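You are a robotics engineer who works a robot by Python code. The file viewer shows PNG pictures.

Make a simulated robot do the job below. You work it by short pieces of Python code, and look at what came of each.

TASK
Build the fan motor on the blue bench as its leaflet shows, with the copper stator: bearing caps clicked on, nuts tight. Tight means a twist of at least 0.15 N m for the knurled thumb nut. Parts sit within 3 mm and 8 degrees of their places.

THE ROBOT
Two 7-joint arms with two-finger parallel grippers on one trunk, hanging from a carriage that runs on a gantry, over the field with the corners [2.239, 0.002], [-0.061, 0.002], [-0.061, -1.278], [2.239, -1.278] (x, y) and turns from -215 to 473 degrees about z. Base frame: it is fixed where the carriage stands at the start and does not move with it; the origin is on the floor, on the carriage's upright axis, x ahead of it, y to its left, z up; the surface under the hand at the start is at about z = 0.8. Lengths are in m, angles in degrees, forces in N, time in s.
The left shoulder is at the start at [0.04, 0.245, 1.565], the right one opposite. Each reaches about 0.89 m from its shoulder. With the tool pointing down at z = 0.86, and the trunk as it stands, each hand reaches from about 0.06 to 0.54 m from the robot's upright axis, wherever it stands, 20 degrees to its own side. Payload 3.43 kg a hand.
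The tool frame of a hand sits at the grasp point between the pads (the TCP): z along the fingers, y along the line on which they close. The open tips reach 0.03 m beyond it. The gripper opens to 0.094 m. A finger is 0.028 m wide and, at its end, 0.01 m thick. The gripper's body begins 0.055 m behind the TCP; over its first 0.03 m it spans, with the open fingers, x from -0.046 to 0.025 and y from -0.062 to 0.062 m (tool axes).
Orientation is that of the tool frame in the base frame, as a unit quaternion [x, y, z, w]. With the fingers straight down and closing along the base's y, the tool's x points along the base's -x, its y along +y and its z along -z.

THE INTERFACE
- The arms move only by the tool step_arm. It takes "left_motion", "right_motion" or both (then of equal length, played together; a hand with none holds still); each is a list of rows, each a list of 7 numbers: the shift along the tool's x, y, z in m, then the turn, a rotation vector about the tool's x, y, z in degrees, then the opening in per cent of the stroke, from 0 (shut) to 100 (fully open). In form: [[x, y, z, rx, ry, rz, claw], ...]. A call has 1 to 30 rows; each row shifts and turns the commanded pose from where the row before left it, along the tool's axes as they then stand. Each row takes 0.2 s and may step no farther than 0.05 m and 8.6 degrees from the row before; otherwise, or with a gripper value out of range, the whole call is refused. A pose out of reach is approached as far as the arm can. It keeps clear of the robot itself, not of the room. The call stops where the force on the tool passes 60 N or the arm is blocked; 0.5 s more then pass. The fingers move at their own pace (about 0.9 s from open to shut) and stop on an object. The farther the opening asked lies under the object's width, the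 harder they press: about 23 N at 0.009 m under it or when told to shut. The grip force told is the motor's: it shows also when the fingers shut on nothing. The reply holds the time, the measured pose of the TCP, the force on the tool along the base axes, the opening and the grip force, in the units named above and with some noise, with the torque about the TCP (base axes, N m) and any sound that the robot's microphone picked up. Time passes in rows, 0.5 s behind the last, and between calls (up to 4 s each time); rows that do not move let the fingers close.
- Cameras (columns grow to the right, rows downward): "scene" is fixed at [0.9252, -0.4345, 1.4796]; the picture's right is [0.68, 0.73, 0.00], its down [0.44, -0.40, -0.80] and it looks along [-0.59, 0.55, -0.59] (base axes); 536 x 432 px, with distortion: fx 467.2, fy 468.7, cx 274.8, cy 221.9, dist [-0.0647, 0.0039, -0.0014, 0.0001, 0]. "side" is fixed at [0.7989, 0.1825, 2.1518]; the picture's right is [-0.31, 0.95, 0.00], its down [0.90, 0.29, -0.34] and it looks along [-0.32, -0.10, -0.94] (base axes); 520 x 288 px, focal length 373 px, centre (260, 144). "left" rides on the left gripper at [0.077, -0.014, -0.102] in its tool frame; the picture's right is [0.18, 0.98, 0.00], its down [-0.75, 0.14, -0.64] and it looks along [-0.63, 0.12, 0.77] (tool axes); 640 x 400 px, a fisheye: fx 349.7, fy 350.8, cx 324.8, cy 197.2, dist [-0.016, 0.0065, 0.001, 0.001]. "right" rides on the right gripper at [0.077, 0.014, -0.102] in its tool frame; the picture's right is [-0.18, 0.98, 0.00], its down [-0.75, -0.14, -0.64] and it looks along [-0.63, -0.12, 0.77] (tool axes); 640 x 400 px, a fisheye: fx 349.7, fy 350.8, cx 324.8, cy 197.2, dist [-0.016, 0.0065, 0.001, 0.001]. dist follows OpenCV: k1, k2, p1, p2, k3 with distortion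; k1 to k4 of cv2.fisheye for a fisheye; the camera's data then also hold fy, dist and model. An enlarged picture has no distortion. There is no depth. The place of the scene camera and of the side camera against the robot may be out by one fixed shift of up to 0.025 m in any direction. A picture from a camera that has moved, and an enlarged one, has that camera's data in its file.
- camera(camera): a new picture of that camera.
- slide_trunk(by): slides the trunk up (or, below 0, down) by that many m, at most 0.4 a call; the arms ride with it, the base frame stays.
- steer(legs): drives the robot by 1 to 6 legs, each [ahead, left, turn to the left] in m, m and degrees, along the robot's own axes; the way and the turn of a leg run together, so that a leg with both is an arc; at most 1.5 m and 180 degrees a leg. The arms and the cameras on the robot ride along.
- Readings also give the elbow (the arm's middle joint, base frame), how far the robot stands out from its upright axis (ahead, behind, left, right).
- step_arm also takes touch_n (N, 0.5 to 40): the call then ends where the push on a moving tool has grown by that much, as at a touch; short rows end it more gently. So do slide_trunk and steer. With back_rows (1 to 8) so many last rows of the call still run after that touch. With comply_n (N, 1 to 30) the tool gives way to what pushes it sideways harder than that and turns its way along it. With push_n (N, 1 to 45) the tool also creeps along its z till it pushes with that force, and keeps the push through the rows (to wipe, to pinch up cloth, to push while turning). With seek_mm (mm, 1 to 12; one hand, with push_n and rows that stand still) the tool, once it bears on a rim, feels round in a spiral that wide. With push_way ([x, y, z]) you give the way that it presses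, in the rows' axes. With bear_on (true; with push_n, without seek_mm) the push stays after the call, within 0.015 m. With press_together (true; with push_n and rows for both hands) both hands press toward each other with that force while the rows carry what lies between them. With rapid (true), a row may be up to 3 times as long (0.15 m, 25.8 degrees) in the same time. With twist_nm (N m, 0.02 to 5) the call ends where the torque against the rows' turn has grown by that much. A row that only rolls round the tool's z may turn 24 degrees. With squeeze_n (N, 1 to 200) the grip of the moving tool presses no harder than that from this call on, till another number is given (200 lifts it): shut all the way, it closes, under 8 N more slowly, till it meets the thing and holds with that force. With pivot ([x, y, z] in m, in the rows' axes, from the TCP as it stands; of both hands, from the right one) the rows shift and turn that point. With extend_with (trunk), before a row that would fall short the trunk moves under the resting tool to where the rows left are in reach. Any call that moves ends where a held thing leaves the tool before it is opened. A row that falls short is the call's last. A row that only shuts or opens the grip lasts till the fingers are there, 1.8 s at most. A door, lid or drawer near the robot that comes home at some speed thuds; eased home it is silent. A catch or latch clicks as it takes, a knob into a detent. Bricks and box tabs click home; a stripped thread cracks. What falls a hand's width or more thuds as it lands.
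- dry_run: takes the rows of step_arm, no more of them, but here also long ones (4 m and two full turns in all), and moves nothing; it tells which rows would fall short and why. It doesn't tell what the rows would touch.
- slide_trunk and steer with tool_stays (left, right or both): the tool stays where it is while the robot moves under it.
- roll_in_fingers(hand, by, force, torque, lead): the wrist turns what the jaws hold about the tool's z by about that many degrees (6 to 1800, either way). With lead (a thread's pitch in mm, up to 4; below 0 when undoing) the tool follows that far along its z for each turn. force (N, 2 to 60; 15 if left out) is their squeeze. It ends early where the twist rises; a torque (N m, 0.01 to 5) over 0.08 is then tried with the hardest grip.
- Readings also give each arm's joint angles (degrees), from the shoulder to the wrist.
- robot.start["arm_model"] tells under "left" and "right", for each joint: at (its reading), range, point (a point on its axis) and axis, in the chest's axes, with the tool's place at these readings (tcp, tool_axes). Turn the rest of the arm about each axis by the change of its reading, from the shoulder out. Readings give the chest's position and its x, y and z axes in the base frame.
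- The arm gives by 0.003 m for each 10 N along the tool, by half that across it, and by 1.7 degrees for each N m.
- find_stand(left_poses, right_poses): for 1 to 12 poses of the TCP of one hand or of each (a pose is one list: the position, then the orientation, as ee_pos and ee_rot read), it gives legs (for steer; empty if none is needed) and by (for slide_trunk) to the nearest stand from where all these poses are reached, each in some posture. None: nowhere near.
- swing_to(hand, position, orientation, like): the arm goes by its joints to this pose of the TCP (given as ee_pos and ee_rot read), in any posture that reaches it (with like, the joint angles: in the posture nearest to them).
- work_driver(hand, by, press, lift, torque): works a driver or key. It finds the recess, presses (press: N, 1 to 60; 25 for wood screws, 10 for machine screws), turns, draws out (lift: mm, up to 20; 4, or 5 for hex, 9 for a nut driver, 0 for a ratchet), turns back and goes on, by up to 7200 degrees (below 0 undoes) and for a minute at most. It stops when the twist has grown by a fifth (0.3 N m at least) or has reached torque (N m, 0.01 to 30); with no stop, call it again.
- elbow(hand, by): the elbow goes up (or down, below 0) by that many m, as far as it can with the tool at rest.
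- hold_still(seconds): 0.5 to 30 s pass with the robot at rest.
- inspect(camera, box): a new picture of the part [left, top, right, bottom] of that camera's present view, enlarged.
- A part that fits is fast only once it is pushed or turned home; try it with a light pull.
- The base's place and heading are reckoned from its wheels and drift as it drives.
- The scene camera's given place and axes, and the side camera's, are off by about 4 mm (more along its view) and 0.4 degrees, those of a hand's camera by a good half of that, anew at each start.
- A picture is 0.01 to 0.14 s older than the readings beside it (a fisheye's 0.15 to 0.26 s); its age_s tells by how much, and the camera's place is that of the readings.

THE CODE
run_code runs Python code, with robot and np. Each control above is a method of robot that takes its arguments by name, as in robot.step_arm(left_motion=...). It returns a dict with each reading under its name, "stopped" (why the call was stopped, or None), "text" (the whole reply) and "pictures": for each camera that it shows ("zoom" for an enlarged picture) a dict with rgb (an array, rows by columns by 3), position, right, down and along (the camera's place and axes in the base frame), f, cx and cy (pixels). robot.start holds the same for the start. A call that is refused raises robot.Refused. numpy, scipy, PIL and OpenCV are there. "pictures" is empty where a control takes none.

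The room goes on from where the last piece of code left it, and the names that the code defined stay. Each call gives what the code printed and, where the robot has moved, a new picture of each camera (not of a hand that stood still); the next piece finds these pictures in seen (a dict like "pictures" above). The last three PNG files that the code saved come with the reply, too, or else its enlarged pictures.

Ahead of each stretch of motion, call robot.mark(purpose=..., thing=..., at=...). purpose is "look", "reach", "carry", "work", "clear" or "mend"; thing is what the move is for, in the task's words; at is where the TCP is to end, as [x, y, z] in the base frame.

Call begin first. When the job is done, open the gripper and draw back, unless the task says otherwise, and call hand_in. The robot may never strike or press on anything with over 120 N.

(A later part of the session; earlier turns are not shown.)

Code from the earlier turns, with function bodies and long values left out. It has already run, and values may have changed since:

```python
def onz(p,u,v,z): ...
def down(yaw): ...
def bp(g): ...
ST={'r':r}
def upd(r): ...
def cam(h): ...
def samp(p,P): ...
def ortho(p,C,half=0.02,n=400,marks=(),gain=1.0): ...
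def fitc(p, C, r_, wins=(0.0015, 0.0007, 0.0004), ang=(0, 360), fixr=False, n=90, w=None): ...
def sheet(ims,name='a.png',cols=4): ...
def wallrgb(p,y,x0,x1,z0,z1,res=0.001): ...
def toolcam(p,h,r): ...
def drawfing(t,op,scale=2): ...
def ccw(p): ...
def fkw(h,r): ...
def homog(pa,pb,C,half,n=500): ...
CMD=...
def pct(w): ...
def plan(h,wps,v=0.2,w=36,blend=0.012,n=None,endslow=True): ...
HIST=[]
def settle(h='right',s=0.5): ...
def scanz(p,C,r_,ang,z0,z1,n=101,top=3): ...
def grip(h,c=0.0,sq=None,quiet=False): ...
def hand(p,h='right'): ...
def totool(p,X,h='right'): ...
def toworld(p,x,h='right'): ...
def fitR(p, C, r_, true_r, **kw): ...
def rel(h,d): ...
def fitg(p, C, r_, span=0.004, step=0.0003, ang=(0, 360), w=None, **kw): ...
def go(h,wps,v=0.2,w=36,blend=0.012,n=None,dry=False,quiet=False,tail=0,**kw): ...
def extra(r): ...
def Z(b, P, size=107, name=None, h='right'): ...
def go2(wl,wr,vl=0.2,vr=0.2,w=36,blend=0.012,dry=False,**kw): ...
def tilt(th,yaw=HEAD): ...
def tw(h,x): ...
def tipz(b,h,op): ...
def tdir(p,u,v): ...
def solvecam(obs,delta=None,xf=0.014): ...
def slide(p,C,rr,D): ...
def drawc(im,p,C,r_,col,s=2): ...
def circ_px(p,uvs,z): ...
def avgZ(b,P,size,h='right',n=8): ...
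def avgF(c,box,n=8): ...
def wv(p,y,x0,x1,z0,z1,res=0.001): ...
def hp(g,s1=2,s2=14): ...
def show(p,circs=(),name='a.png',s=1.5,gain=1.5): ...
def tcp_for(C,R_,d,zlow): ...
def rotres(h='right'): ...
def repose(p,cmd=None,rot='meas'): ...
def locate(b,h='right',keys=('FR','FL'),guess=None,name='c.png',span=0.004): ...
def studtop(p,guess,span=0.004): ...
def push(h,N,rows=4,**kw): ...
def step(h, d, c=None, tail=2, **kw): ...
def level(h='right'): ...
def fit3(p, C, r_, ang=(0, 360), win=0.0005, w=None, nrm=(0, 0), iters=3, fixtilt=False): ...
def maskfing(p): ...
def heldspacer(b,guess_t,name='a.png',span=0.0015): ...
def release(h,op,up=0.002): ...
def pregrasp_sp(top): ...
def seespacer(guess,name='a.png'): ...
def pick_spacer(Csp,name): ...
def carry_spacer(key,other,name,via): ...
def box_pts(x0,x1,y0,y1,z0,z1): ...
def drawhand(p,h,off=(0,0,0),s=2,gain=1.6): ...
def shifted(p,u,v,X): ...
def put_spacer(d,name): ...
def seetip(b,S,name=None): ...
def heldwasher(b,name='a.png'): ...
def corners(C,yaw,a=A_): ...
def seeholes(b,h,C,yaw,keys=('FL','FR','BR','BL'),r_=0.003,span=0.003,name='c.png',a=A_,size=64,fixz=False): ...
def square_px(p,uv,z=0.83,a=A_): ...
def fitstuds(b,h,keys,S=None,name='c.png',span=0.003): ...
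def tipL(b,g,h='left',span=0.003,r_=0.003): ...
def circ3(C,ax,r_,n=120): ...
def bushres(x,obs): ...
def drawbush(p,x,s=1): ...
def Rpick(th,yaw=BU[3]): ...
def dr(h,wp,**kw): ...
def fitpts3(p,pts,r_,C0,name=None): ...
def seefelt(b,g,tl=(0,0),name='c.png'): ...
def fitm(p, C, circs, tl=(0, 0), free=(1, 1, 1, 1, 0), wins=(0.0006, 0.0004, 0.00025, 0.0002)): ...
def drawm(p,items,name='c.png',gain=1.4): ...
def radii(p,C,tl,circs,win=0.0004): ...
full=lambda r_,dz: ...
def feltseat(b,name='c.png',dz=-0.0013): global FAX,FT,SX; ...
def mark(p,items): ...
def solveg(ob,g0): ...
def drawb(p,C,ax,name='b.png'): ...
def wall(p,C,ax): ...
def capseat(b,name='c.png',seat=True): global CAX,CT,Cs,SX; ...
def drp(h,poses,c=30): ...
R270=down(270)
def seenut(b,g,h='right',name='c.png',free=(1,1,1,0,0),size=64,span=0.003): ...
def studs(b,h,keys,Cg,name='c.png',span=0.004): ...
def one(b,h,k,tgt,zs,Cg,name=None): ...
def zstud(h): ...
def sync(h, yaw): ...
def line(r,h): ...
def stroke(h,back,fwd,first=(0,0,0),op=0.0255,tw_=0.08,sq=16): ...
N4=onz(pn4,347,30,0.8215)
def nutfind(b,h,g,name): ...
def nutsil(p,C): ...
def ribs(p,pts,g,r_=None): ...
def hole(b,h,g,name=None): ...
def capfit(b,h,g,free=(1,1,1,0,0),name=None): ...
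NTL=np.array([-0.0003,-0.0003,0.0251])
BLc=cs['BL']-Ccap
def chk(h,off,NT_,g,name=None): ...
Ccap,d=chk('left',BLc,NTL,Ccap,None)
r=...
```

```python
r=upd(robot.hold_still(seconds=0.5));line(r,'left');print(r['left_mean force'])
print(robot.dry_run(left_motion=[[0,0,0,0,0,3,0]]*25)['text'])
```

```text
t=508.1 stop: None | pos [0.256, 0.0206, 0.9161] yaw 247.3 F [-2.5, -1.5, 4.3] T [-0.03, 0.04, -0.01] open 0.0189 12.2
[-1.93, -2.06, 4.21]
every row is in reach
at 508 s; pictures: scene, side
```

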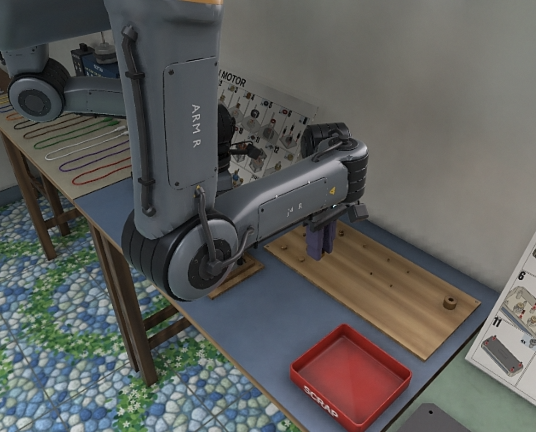

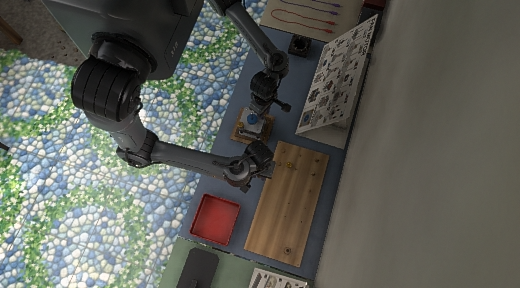

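```python
r=upd(robot.step_arm(left_motion=[[0,0,-0.0012,0,0,0,0],[0,0,0,0,0,0,0]],squeeze_n=200));line(r,'left')
r=upd(robot.step_arm(left_motion=[[0,0,0,0,0,3,0]]*25,twist_nm=0.22));Y=line(r,'left');print(r['left_joint angles'])
```

```text
t=508.7 stop: None | pos [0.2559, 0.0204, 0.9161] yaw 247.6 F [-1.4, -1.7, 1.7] T [-0.04, 0.08, -0.02] open 0.0185 23.1
t=514.1 stop: None | pos [0.2559, 0.0231, 0.9153] yaw 173.1 F [-4.0, 1.0, 0.2] T [0.07, 0.12, 0.12] open 0.0185 22.8
[8.2, 15.9, -47.3, 92.6, -78.9, -73.3, -152.3]
at 514 s; pictures: scene, left, side
```

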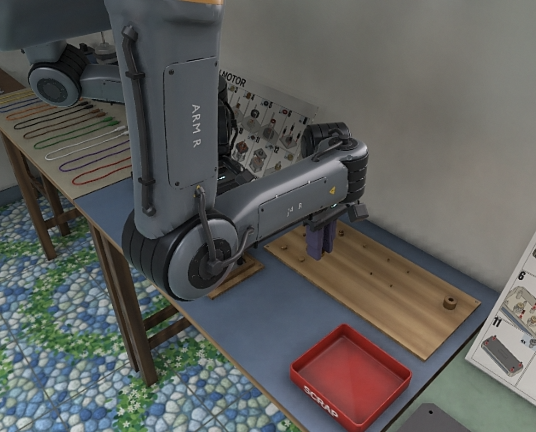

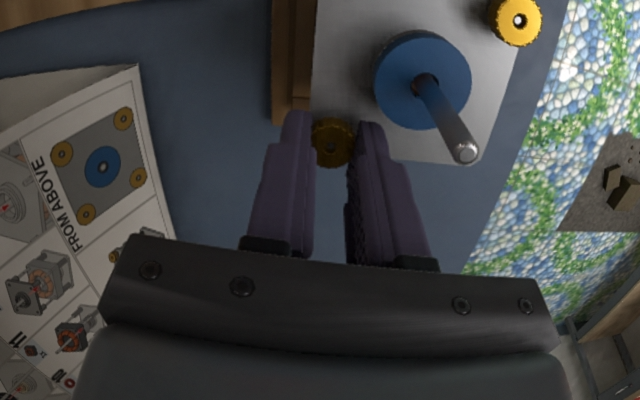

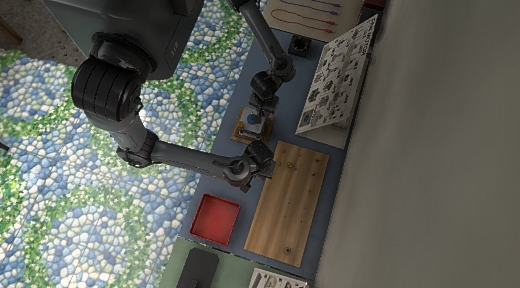

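```python
t=robot.dry_run(left_motion=[[0,0,0,0,0,3,0]]*9)['text'];print(t)
if 'every row' in t:
    r=upd(robot.step_arm(left_motion=[[0,0,0,0,0,3,0]]*9,twist_nm=0.11));Y=line(r,'left');print(r['left_joint angles'])
```

```text
every row is in reach
t=517.5 stop: stopped in row 9 (left hand): the torque grew by the amount asked; the commanded pose is now the measured one | pos [0.2562, 0.0233, 0.9153] yaw 149.7 F [-1.9, 0.4, -0.1] T [0.04, 0.06, 0.06] open 0.0187 22.9
[20.1, 20.8, -64.3, 93.1, -77.2, -62.7, -162.4]
at 517 s; pictures: scene, left, side
```

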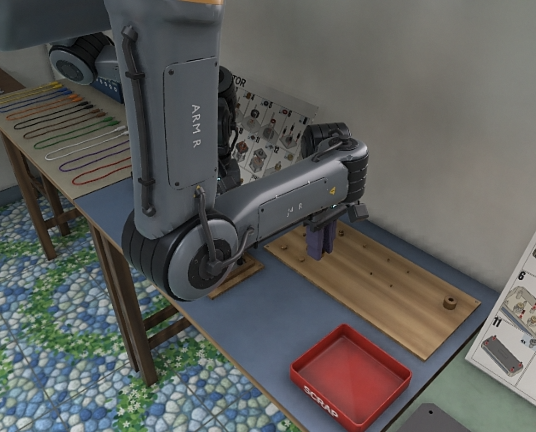

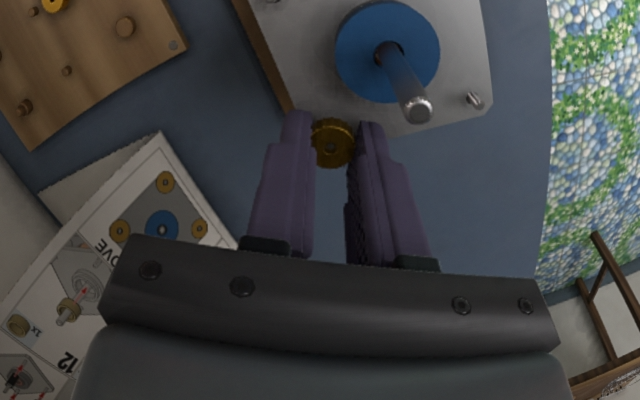

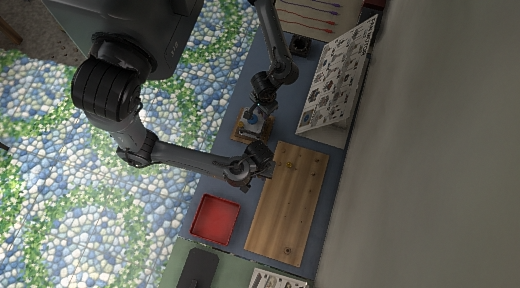

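```python
sync('left',Y)
robot.mark(purpose='clear',thing='knurled thumb nut',at=[0.06,0.04,0.96])
grip('left',pct(0.028),quiet=True)
pL=CMD['left'][0].copy()
wpL=[(pL+[-0.001,0.0005,0.024],down(Y),pct(0.028)),(np.array([0.17,0.04,0.955]),down(Y+30),pct(0.04)),(np.array([0.06,0.03,0.955]),down(Y+70),pct(0.05))]
FLh=np.array([0.2568,-0.0435,0.947])
wpR=[(np.array([0.43,0.0,0.945]),down(215),0),(np.array([0.34,-0.062,0.948]),down(255),0),(FLh+[0.012,-0.008,0],down(270),0),(FLh,down(270),0)]
go2(wpL,wpR,vl=0.15,vr=0.13,w=38,blend=0.006,dry=True)
```

```text
16 every row is in reach
at 518 s; pictures: scene, left, side
```

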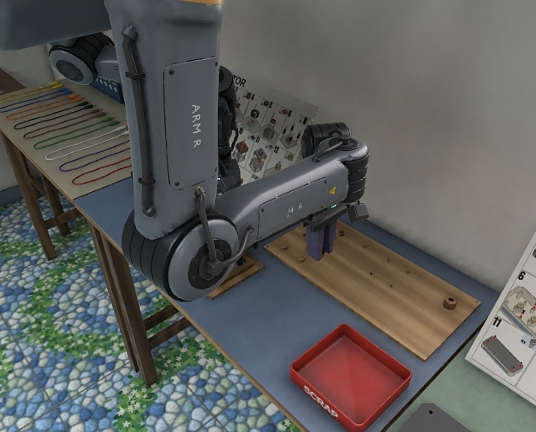

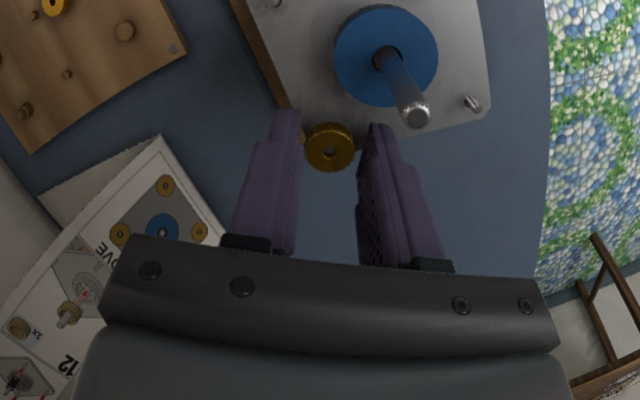

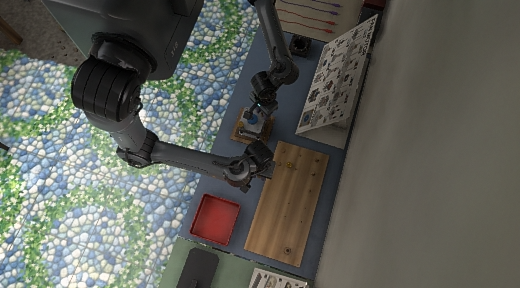

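```python
robot.mark(purpose='carry',thing='knurled thumb nut',at=[0.2568,-0.0435,0.921])
go2(wpL,wpR,vl=0.15,vr=0.13,w=38,blend=0.006)
b=settle('right');show(b,name='b.png',s=2)
cR,TR,i2=hole(b,'right',tw('right',[0.0002,0.0,0.0251]),'a.png')
CgR,cs=studs(b,'right',('FL',),np.array([0.2895,-0.011,zstud('right')]));print(rotres('right'))
```

```text
t=522.2 left cmd [0.06  0.03  0.955] read-cmd [ 1.3 -2.5 -0.6] rot [-0.1  0.2  0.4] F [0.6, -0.3, -0.2] open 0.0526 q [31.0, 55.5, -75.3, 111.9, -64.0, -41.1, -98.6]
t=522.2 right cmd [ 0.2568 -0.0435  0.947 ] read-cmd [-0.7  0.9 -0.8] rot [ 0.5 -0.2  0.1] F [0.6, -0.1, -1.0] open 0.0197 q [-1.4, -0.2, -49.3, 91.6, -68.2, -91.9, -61.9]
 settle#133 tcp [ 0.2562 -0.0427  0.9462] F [0.03, -0.03, -0.26] cam in tool(read) [  75.944    14.795  -101.6183] (cmd) [  75.9   13.8 -101.5]
right hole [ 0.257  -0.0439  0.9219] in tool [-0.44  0.2  25.1 ] 6.92 0.92
   FL [ 0.2558 -0.0431  0.8921] 2.85 0.048 0.83
 studs ['FL'] [ 0.2884 -0.0103  0.8921] yaw 0.20 res 0.0
(array([ 0.49, -0.16,  0.08]), array([ 0.47, -0.46,  0.04]))
at 523 s; pictures: scene, right, left, side, b.png, a.png, c.png
```

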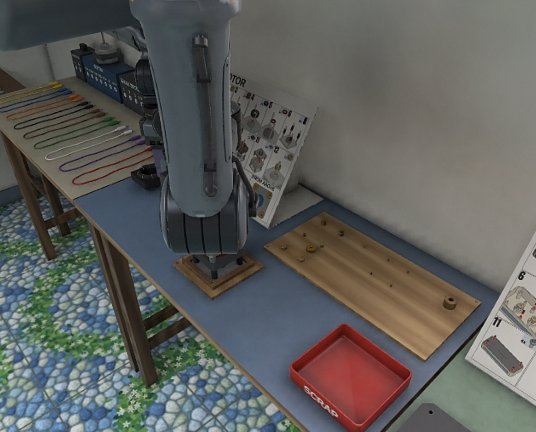

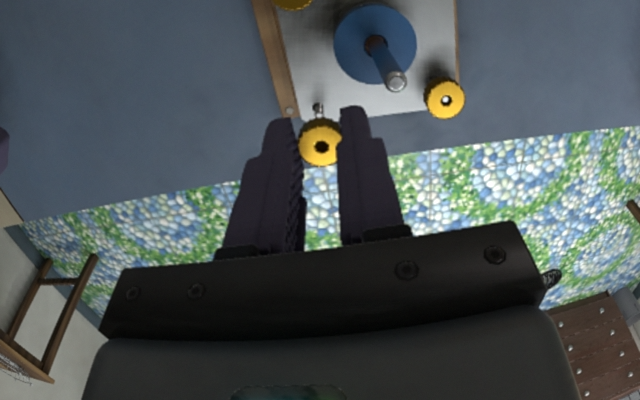

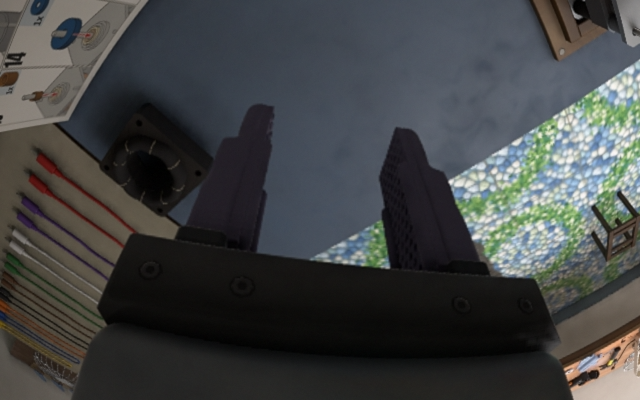

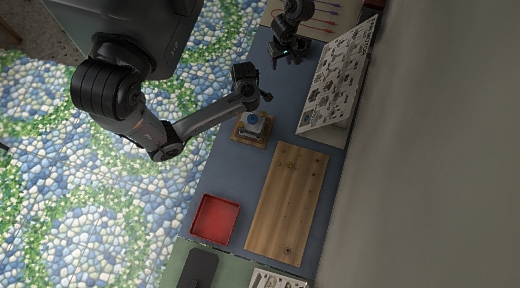

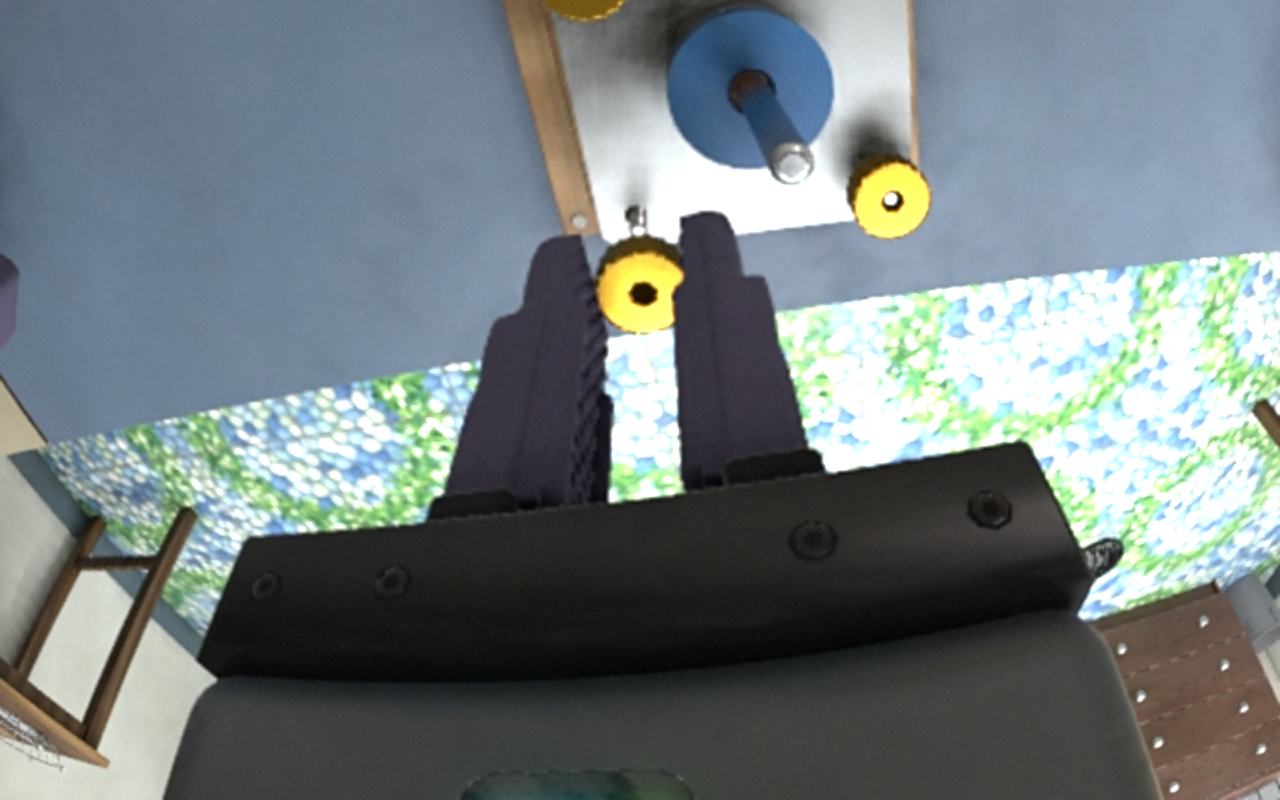

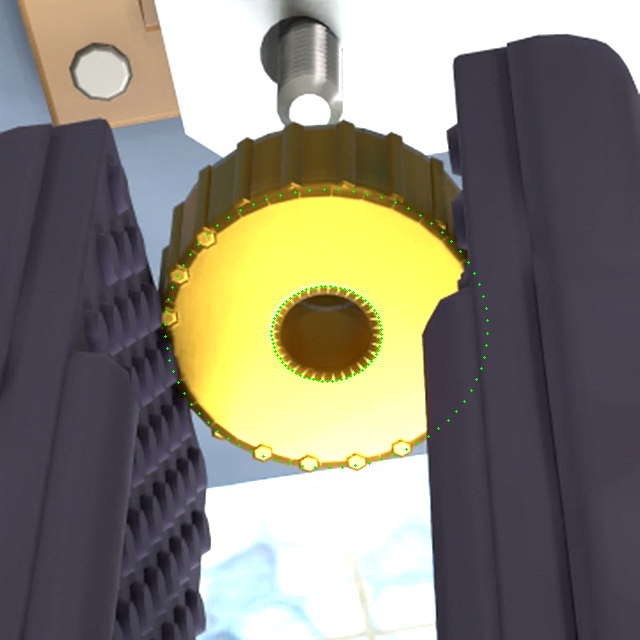

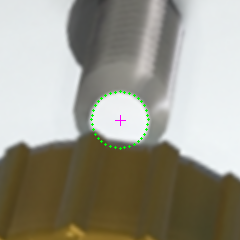

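```python
C3,NTR=seenut(b,cR,name=None,span=0.0005)
Ccap=capfit(b,'right',CgR+[-0.0008,-0.0003,0.002],name='a.png')
g=np.r_[cs['FL'][:2],Ccap[2]-0.0019];p=Z(b,g,64,None,'right');X,rr,e,sh=fitg(p,g,0.00147,span=0.0015,step=0.00012,ang=(-20,200),wins=(0.0002,0.00015),fixr=True);print(X,e,sh)
sheet([ortho(p,X,0.006,300,[(X,0.00147)])],'c.png',1)
FLc=X-Ccap;print('FL-cap',FLc*1000,'stud - nut',(X-C3)*1000)
```

```text
nut [ 0.2569 -0.0444  0.9212] in tool [-0.85  0.11 25.8 ] [0. 0.] 0.036 0.86
 cap [ 0.2883 -0.0111  0.8939] 0.026 0.97
[ 0.2558 -0.0433  0.892 ] 0.016631098724936018 1.0
FL-cap [-32.5371 -32.1169  -1.9   ] stud - nut [ -1.1323   1.0909 -29.2341]
at 523 s; pictures: a.png, c.png
```

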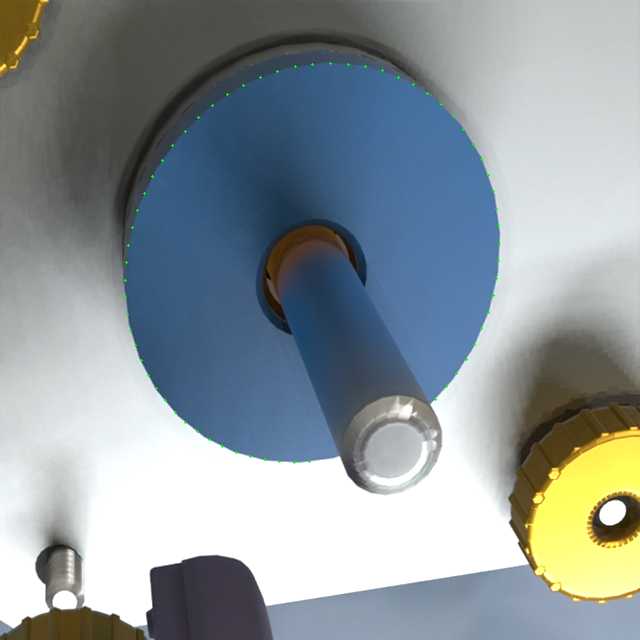

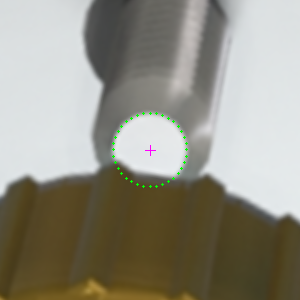

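```python
Cn=(C3+cR)/2;level('right');NTR=CMD['right'][1].inv().apply(Cn-CMD['right'][0]);print(NTR*1000)
go('right',[(X+[0,0,0.0145]-R270.apply(NTR),R270,0)],v=0.03)
Ccap,d=chk('right',FLc,NTR,Ccap,None);print(rotres('right'))
```

```text
[-0.8562  0.0171 25.4448]
t=523.9 right   cmd [ 0.2558 -0.0424  0.9319] read-cmd [ 0.5  0.1 -0.2] rot [ 0.2 -0.   0.2] F [0.3, 0.8, -0.6] open 0.0197 13.0
 settle#134 tcp [ 0.2563 -0.0424  0.9319] F [0.3, 0.2, -0.33] cam in tool(read) [  76.4497   14.5159 -102.5841] (cmd) [  76.2047   14.8403 -102.7904]
 cap [ 0.288  -0.0113  0.8933] 0.027 0.99
 stud - nut top [ -0.27  -0.13 -15.11]
(array([ 0.16, -0.  ,  0.16]), array([ 0.13, -0.1 ,  0.09]))
at 524 s; pictures: scene, right, side, 1214_zoom.png
```

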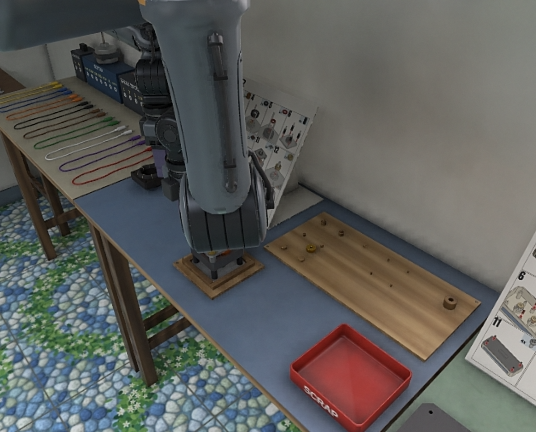

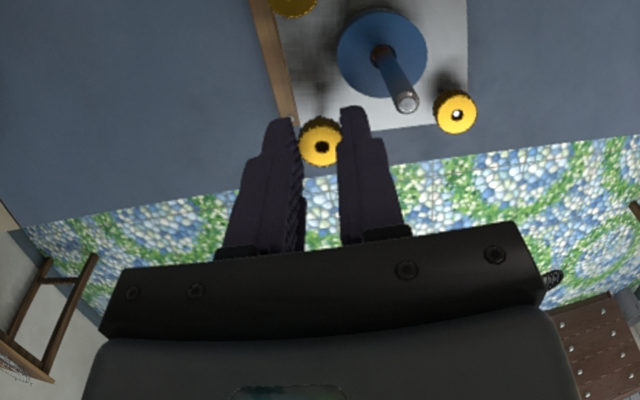

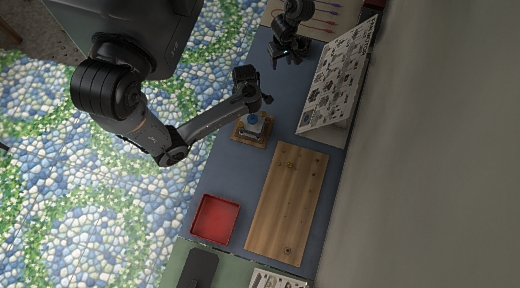

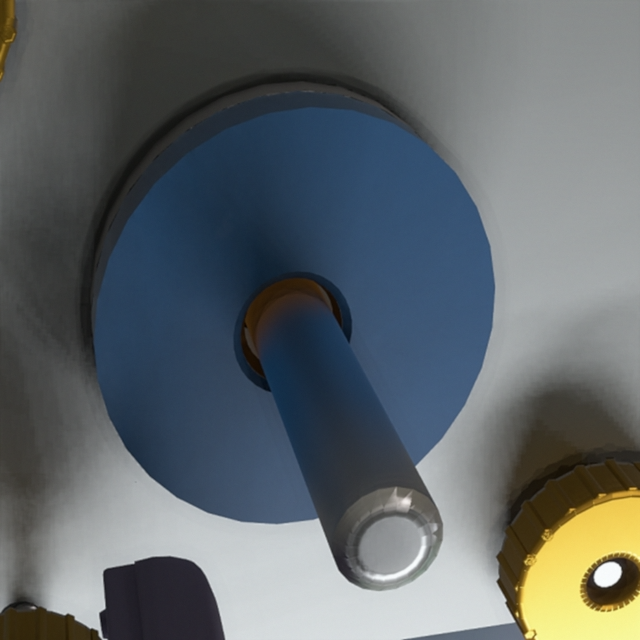

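```python
r=go('right',[(rel('right',[-0.0001,0,-0.013]),)],v=0.008,touch_n=3,tail=2)
Ccap,d=chk('right',FLc,NTR,Ccap,None)
print(robot.dry_run(right_motion=[[0,0,0,0,0,22.5,0]]*14)['text'])
```

```text
t=526.8 right STOP: stopped in row 9 (right hand): the force on the tool changed by as much as was asked; the commanded pose now lies on the row's line, as far along as the tool got cmd [ 0.2557 -0.0424  0.9208] read-cmd [ 0.  -0.1  0. ] rot [ 0.2 -0.   0.2] F [-0.4, -0.5, -0.2] open 0.0197 12.7
 settle#135 tcp [ 0.2557 -0.0425  0.9208] F [-0.34, 0.3, 0.27] cam in tool(read) [  75.8461   14.8142 -101.5858] (cmd) [  75.5047   14.6257 -101.8019]
 cap [ 0.2883 -0.0107  0.8925] 0.025 0.99
 stud - nut top [ 0.11  0.49 -4.79]
every row is in reach
at 527 s; pictures: scene, right, side, 1219_zoom.png
```

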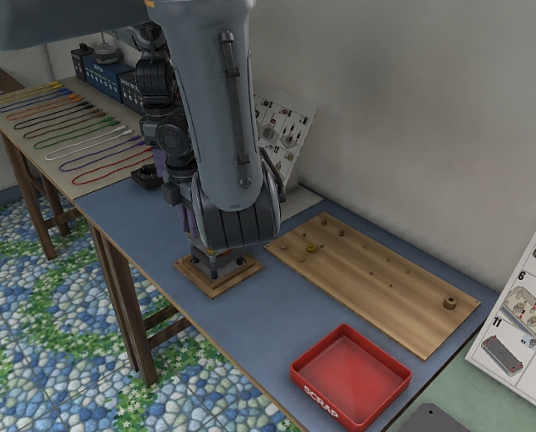

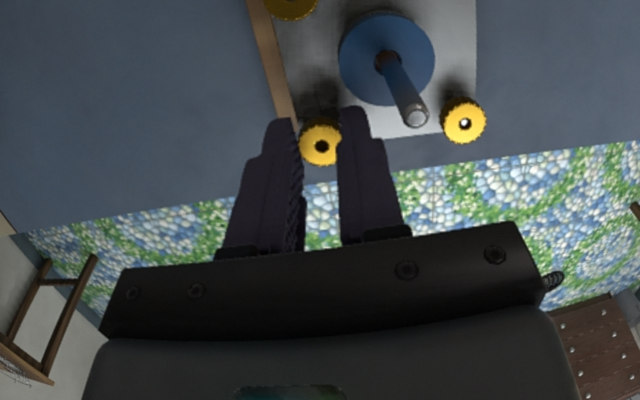

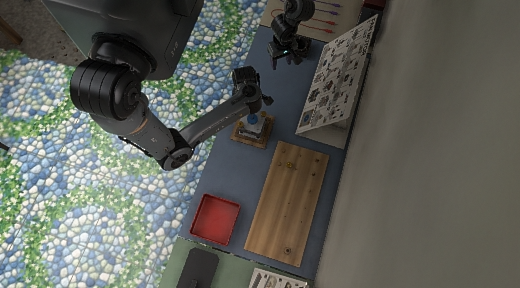

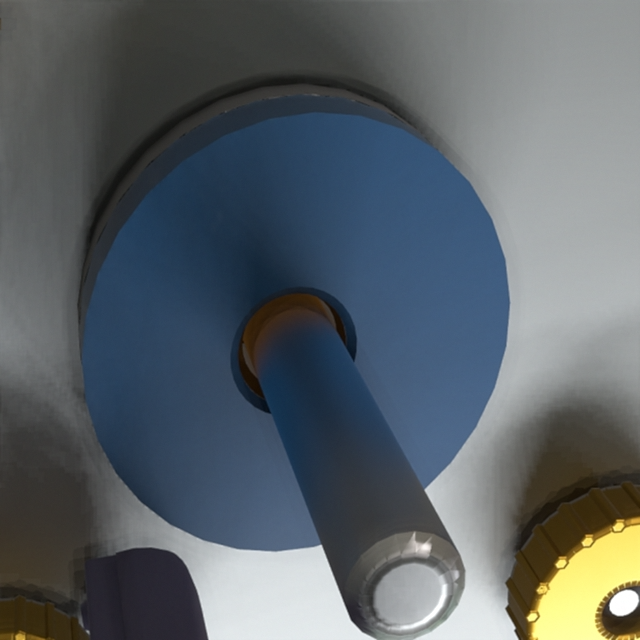

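```python
robot.mark(purpose='work',thing='knurled thumb nut',at=[0.2557,-0.0425,0.9178])
try: r=upd(robot.step_arm(right_motion=[[0,0,0,0,0,22.5,0]]*14,push_n=3,twist_nm=0.12,pivot=[-0.0006,0,0]));f0=(-0.0006,0,-0.001)
except robot.Refused as e:
    print(e);r=upd(robot.step_arm(right_motion=[[0,0,0,0,0,22.5,0]]*14,push_n=3,twist_nm=0.12));f0=(0,0,-0.001)
line(r,'right');print(r['right_joint angles'])
if not r['stopped']:
    r=stroke('right',315,315,first=f0)
```

```text
t=531.2 stop: None | pos [0.2541, -0.0411, 0.9196] yaw 314.5 F [-2.5, -0.9, 2.6] T [0.02, 0.07, 0.02] open 0.0189 14.0
[-9.8, -8.7, -60.8, 84.3, 75.6, -77.1, 121.3]
t=536.1 stop: None | pos [0.2557, -0.0424, 0.9196] yaw 270.1 F [-0.7, -1.0, 0.1] T [-0.03, -0.01, 0.0] open 0.0189 13.7
t=539.3 stop: None | pos [0.2559, -0.0438, 0.919] yaw 314.7 F [0.2, -0.3, 3.8] T [-0.01, 0.02, 0.0] open 0.0189 13.8
at 539 s; pictures: scene, right, side
```

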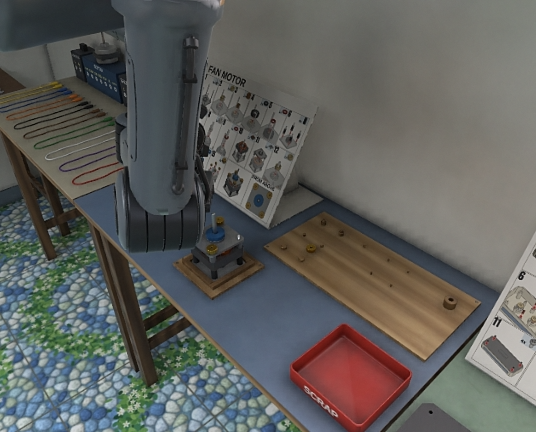

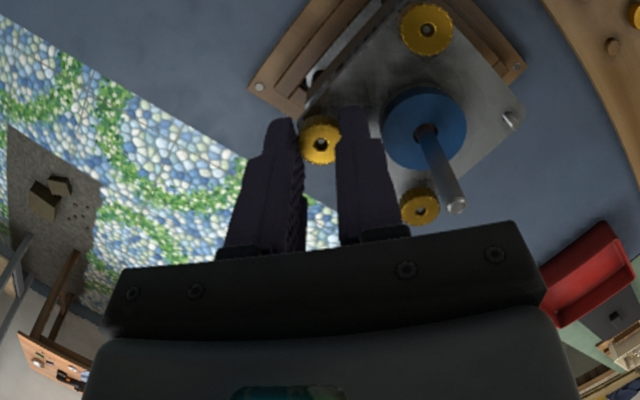

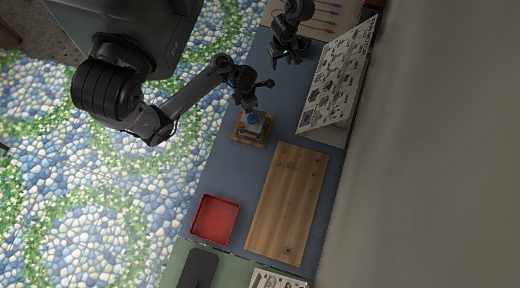

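```python
for i in range(3):
    r=stroke('right',315,315,first=(0,0,-0.0006 if i==0 else 0))
    if r['stopped']: break
print(r['right_joint angles'])
print(robot.dry_run(right_motion=[[0,0,0,0,0,3,0]]*20)['text'])
```

```text
t=544.3 stop: None | pos [0.2561, -0.0427, 0.9193] yaw 270.0 F [-0.3, -0.5, 0.0] T [-0.06, -0.02, -0.01] open 0.019 12.6
t=547.6 stop: None | pos [0.2556, -0.0429, 0.9175] yaw 314.6 F [-0.9, -2.4, 3.1] T [-0.05, 0.01, 0.04] open 0.019 13.1
t=553.1 stop: None | pos [0.256, -0.0423, 0.9179] yaw 270.0 F [0.0, 0.8, 0.8] T [0.0, -0.01, -0.02] open 0.0188 13.3
t=556.3 stop: None | pos [0.2547, -0.0434, 0.9162] yaw 314.9 F [-1.2, -1.5, 1.8] T [-0.02, 0.04, 0.01] open 0.0188 13.3
t=561.5 stop: None | pos [0.2556, -0.0414, 0.9163] yaw 270.0 F [-0.4, 1.4, -0.9] T [-0.02, -0.01, -0.02] open 0.0188 13.2
t=564.0 stop: stopped in row 11 (right hand): the torque grew by the amount asked; the commanded pose is now the measured one | pos [0.2552, -0.0437, 0.9159] yaw 71.3 F [-0.6, -3.1, -0.7] T [-0.07, -0.03, -0.07] open 0.0191 13.2
[-4.3, 4.4, -65.0, 92.3, 23.2, -86.4, 61.3]
every row is in reach
at 564 s; pictures: scene, right, side
```

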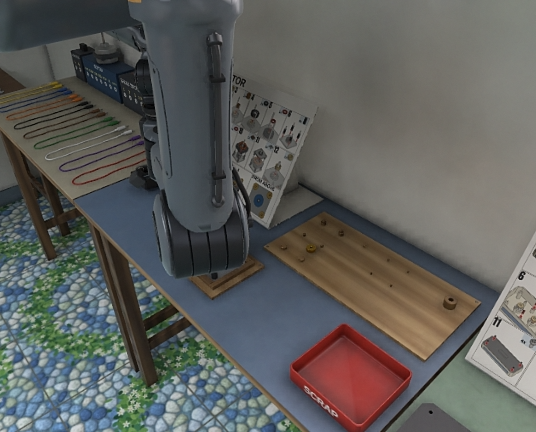

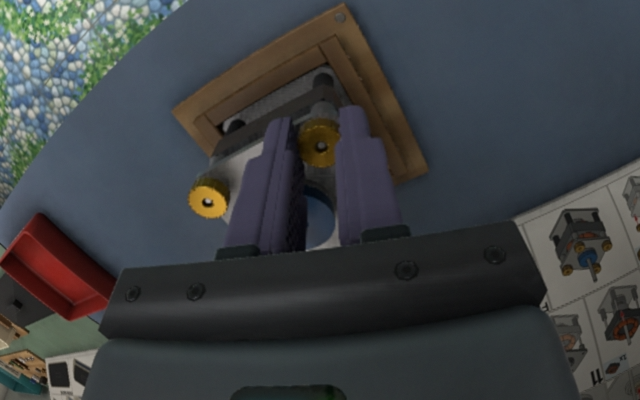

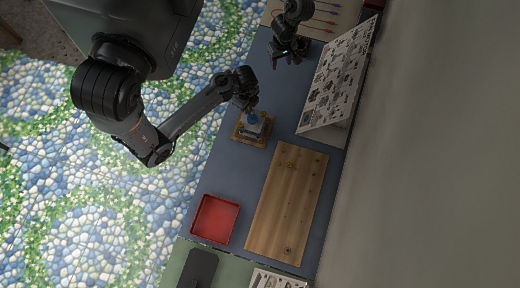

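```python
def tighten(h,n=20,target=0.23):
    Ts=[]
    r=upd(robot.step_arm(**{h+'_motion':[[0,0,0,0,0,0,0]]*2},squeeze_n=200));Ts.append(r[h+'_ft_torque'][2])
    for i in range(3):
        q=robot.camera(camera='side');Ts.append(q[h+'_ft_torque'][2]) if h+'_ft_torque' in q else None
    r=upd(robot.hold_still(seconds=0.5));Ts.append(r[h+'_ft_torque'][2]);T0=float(np.mean(Ts));print('baseline',Ts)
    r=upd(robot.step_arm(**{h+'_motion':[[0,0,0,0,0,3,0]]*n},twist_nm=round(target-T0,3)));return line(r,h),r
Y,r=tighten('right')
```

```text
baseline [-0.05, -0.02]
t=571.3 stop: stopped in row 13 (right hand): the torque grew by the amount asked; the commanded pose is now the measured one | pos [0.2551, -0.0432, 0.9158] yaw 37.3 F [-0.1, 0.6, -0.3] T [-0.01, 0.03, 0.05] open 0.0188 23.1
at 571 s; pictures: scene, right, side
```

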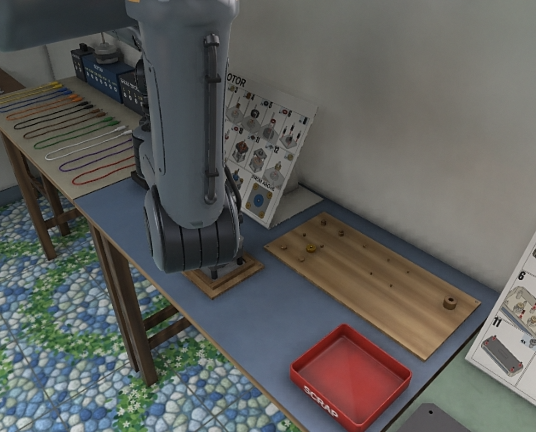

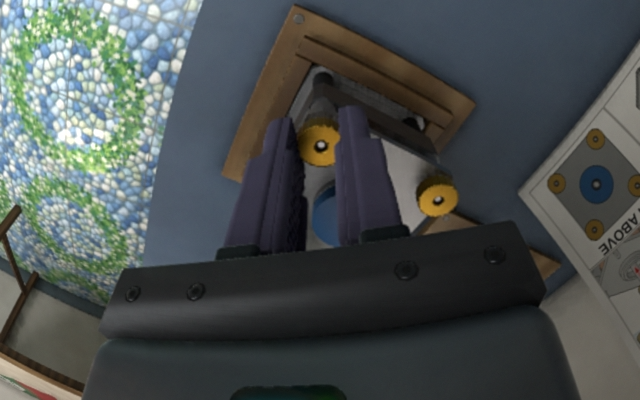

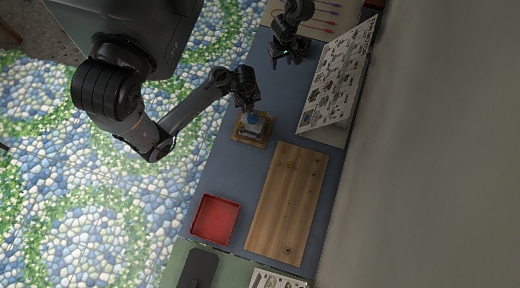

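```python
sync('right',Y)
robot.mark(purpose='clear',thing='knurled thumb nut',at=[0.255,-0.043,0.98])
grip('right',pct(0.028),quiet=True)
b125=HIST[125]['b'];b125=dict(b125);b125['cam']='right';b125['hist']=125;q=repose(b125)
for uv,z in (((596,22),0.812),((582,120),0.814),((635,116),0.814),((604,83),0.8215)): print(uv,onz(q,*uv,z),(onz(q,*uv,z)-N4)[:2]*1000)
pR=CMD['right'][0].copy()
wp=[(pR+[-0.001,-0.001,0.03],down(Y),pct(0.028)),(pR+[0.002,0.0,0.066],down(Y+8),pct(0.028)),(np.array([0.33,0.06,0.982]),down(Y+45),pct(0.032)),(N4+[0,0,0.052],down(135),pct(0.034))]
t=dr('right',wp,v=0.15,w=38,blend=0.006)
```

```text
(596, 22) [0.4025 0.1269 0.812 ] [  8.3126 -37.38  ]
(582, 120) [0.4046 0.1898 0.814 ] [10.3699 25.5561]
(635, 116) [0.352 0.19  0.814] [-42.2147  25.7936]
(604, 83) [0.3982 0.1612 0.8215] [ 3.999  -3.0909]
17 every row is in reach
at 572 s; pictures: scene, right, side
```

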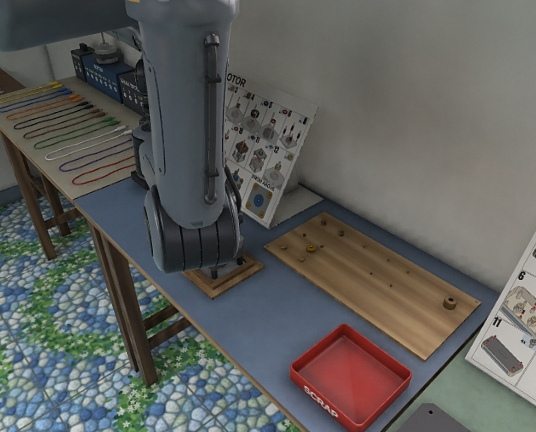

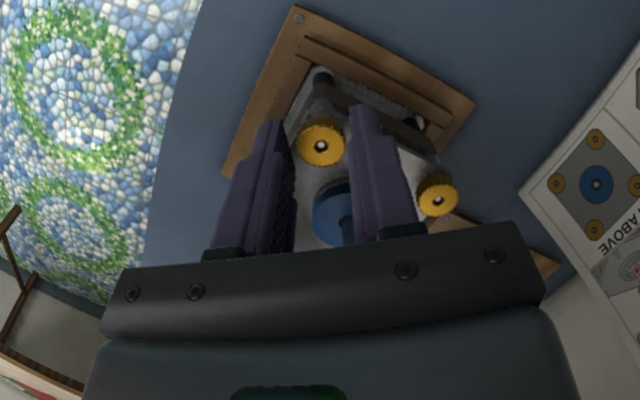

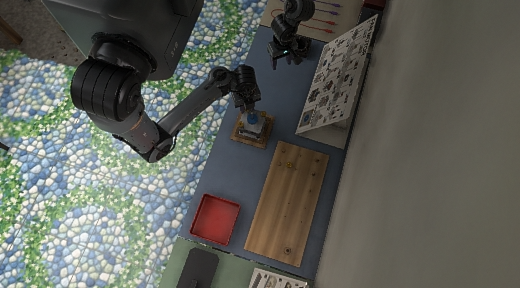

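```python
robot.mark(purpose='reach',thing='knurled thumb nut',at=[0.395,0.164,0.846])
wp=[(pR+[-0.001,-0.001,0.03],down(Y),pct(0.028)),(pR+[0.002,0.0,0.072],down(Y+8),pct(0.028)),(np.array([0.33,0.06,0.986]),down(Y+35),pct(0.032)),(N4+[0.001,0,0.052],down(110),pct(0.034))]
t=dr('right',wp,v=0.16,w=38,blend=0.006)
if 'every row' in t:
    go('right',wp,v=0.16,w=38,blend=0.006)
    b=settle('right');z4=0.8215-(ST['r']['right_ee_pos'][2]-CMD['right'][0][2]);cR,TR,i2=hole(b,'right',np.r_[N4[:2],z4],'a.png');print(rotres('right'))
    C3,_=seenut(b,cR,name=None,span=0.0005)
```

```text
14 every row is in reach
t=575.6 right   cmd [0.3952 0.1642 0.8735] read-cmd [ 0.3 -0.1 -2. ] rot [-0.8  0.  -0.3] F [-0.1, 0.2, -0.6] open 0.0335 0.0
 settle#136 tcp [0.3955 0.1645 0.8716] F [0.31, -0.41, 0.17] cam in tool(read) [  77.2197   15.0443 -101.5942] (cmd) [  75.6322   14.5444 -100.8   ]
right hole [0.3928 0.1625 0.8234] in tool [ 0.77  2.88 50.1 ] 6.57 0.8
(array([-0.83,  0.02, -0.3 ]), array([-0.71,  0.17, -0.24]))
 nut [0.3932 0.1626 0.8233] in tool [ 0.87  2.44 50.2 ] [0. 0.] 0.056 0.71
at 576 s; pictures: scene, right, side, a.png
```

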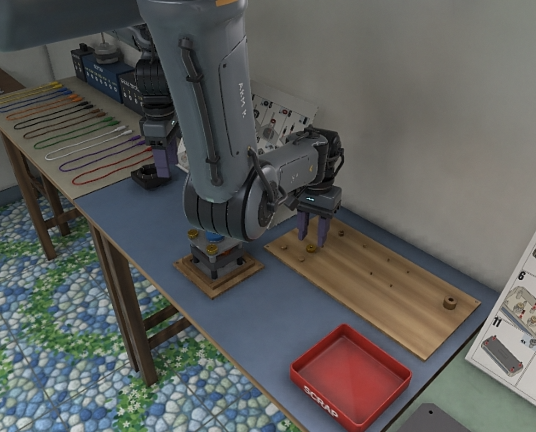

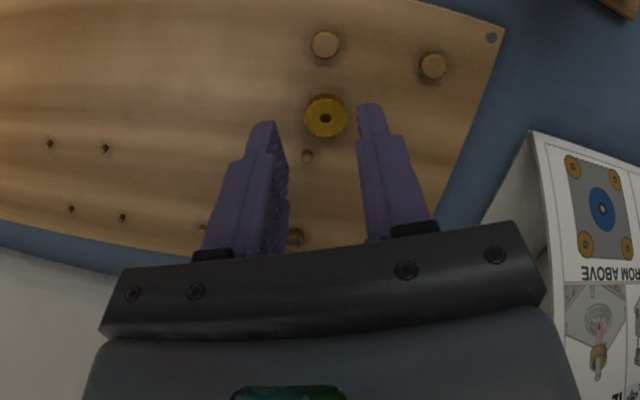

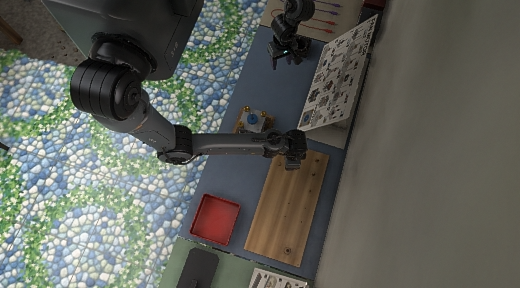

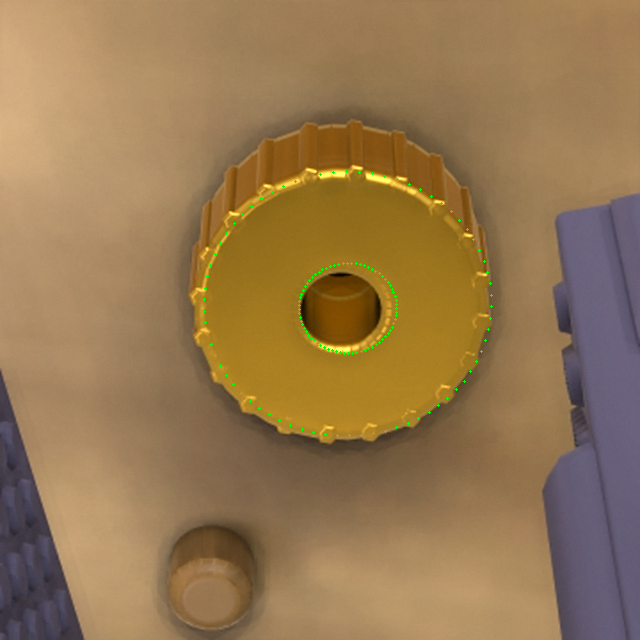

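```python
N4=C3.copy();level('right');R110=down(110)
go('right',[(N4+[0,0,0.0248],R110,pct(0.030))],v=0.05)
b=settle('right');z4=0.8214-(ST['r']['right_ee_pos'][2]-CMD['right'][0][2])
p=Z(b,N4,64,None,'right');drawm(p,[(np.r_[N4[:2],z4],(0,0),[(0.00346,0,((0,360),)),(0.01015,0,((0,360),))])],'a.png',1.5)
C3,NTR=seenut(b,np.r_[N4[:2],z4],name='b.png',span=0.002);print(z4,rotres('right'))
```

```text
t=577.5 right   cmd [0.3932 0.1626 0.8481] read-cmd [-0.6 -0.1 -1. ] rot [0.3 0.2 0.4] F [-0.6, -0.7, 0.1] open 0.0309 0.0
 settle#137 tcp [0.3926 0.1626 0.8472] F [-0.11, -0.18, -0.06] cam in tool(read) [  79.0097   13.8403 -101.2567] (cmd) [ 79.4966  13.7185 -99.9   ]
 nut [0.393  0.1603 0.8263] in tool [ 2.14  0.98 21.81] [0. 0.] 0.098 0.51
0.822299988664398 (array([0.29, 0.22, 0.36]), array([0.2 , 0.26, 0.24]))
at 578 s; pictures: scene, right, side, a.png, b.png
```

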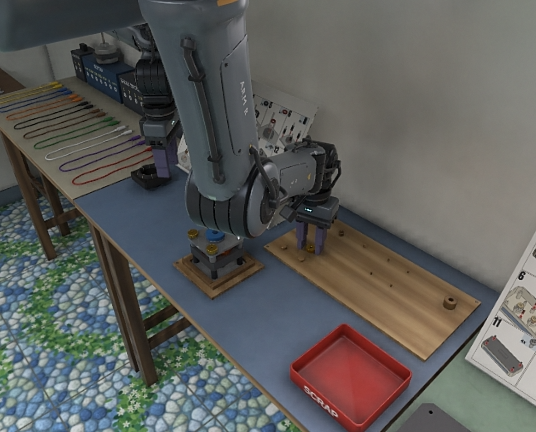

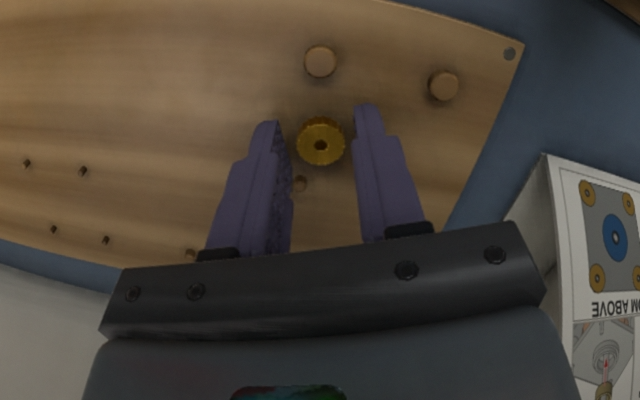

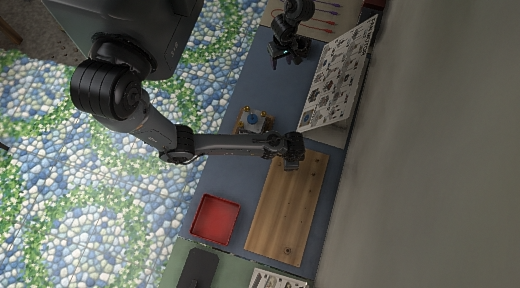

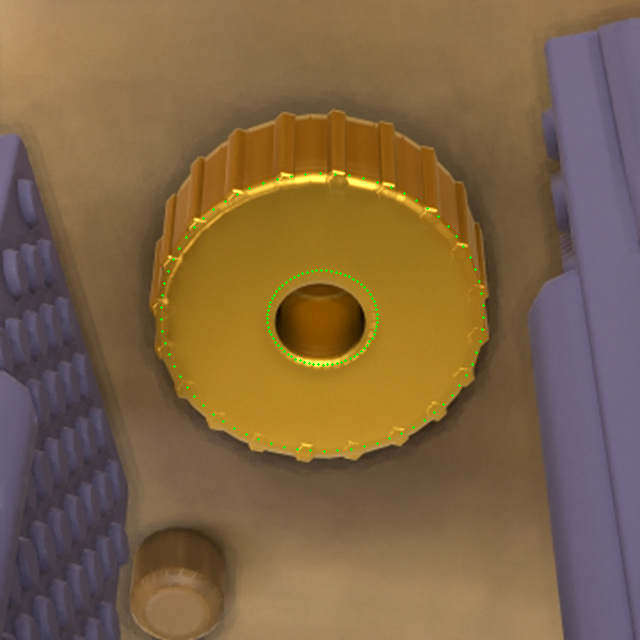

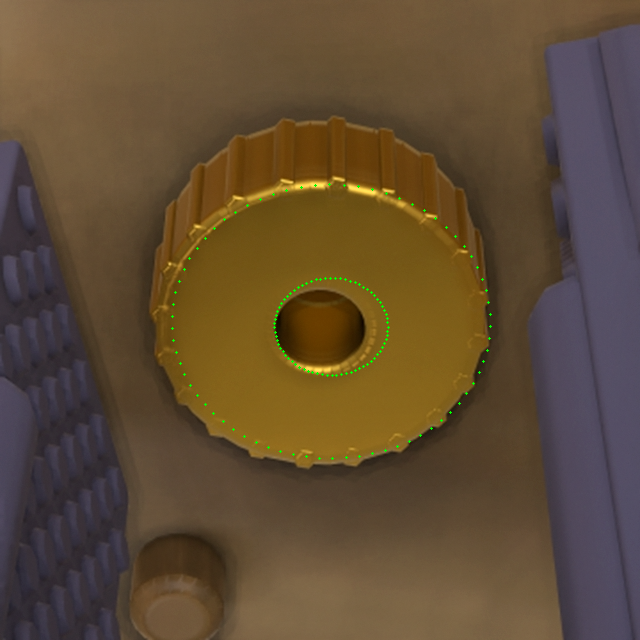

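```python
r=grip('right',0,16)
robot.mark(purpose='carry',thing='knurled thumb nut',at=[0.3212,0.022,0.921])
R265=down(265)
wp=[(rel('right',[0,0,0.025]),R110,0),(np.array([0.365,0.095,0.94]),down(205),0),(np.array([0.3212,0.0222,0.949]),R265,0)]
t=dr('right',wp,v=0.12,w=39,blend=0.005)
if 'every row' in t:
    go('right',wp,v=0.12,w=39,blend=0.005)
    b=settle('right');show(b,name='b.png',s=2)
    cR,TR,i2=hole(b,'right',tw('right',[-0.0003,0.0,0.0256]),'a.png');C3,NTR=seenut(b,cR,name=None,span=0.0005)
    Ccap=capfit(b,'right',np.array([0.2885,-0.011,zstud('right')+0.0019]),name='c.png');print(rotres('right'))
```

```text
t=579.4 stopped=None
 right pos [0.3926, 0.1625, 0.847] rot [0.82, -0.572, -0.003, -0.001] F [0.0, 0.2, 0.0] T [-0.01, -0.03, -0.02] open 0.0199 grip 14.7 q [4.6, -2.5, -24.3, 68.9, 0.7, -73.8, 4.2]
 > right joints allow a turn about the tool's z of: [50.0, -320.0]
23 every row is in reach
t=584.4 right   cmd [0.3212 0.0222 0.949 ] read-cmd [ 0.2 -0.9 -3.1] rot [ 0.2 -0.3  0.2] F [0.1, 0.4, -0.3] open 0.0199 15.0
 settle#138 tcp [0.3217 0.0216 0.9459] F [0.28, -0.27, -0.21] cam in tool(read) [  74.854    14.4666 -102.4614] (cmd) [ 73.8726  14.818  -99.7   ]
right hole [0.3215 0.022  0.9234] in tool [-0.17  0.29 25.6 ] 6.9 0.87
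 nut [0.3213 0.0216 0.9227] in tool [-0.61  0.17 26.33] [0. 0.] 0.033 0.85
 cap [ 0.288  -0.0089  0.897 ] 0.065 0.62
(array([ 0.24, -0.09,  0.06]), array([ 0.14, -0.07,  0.15]))
at 585 s; pictures: scene, right, side, b.png, a.png, c.png
```

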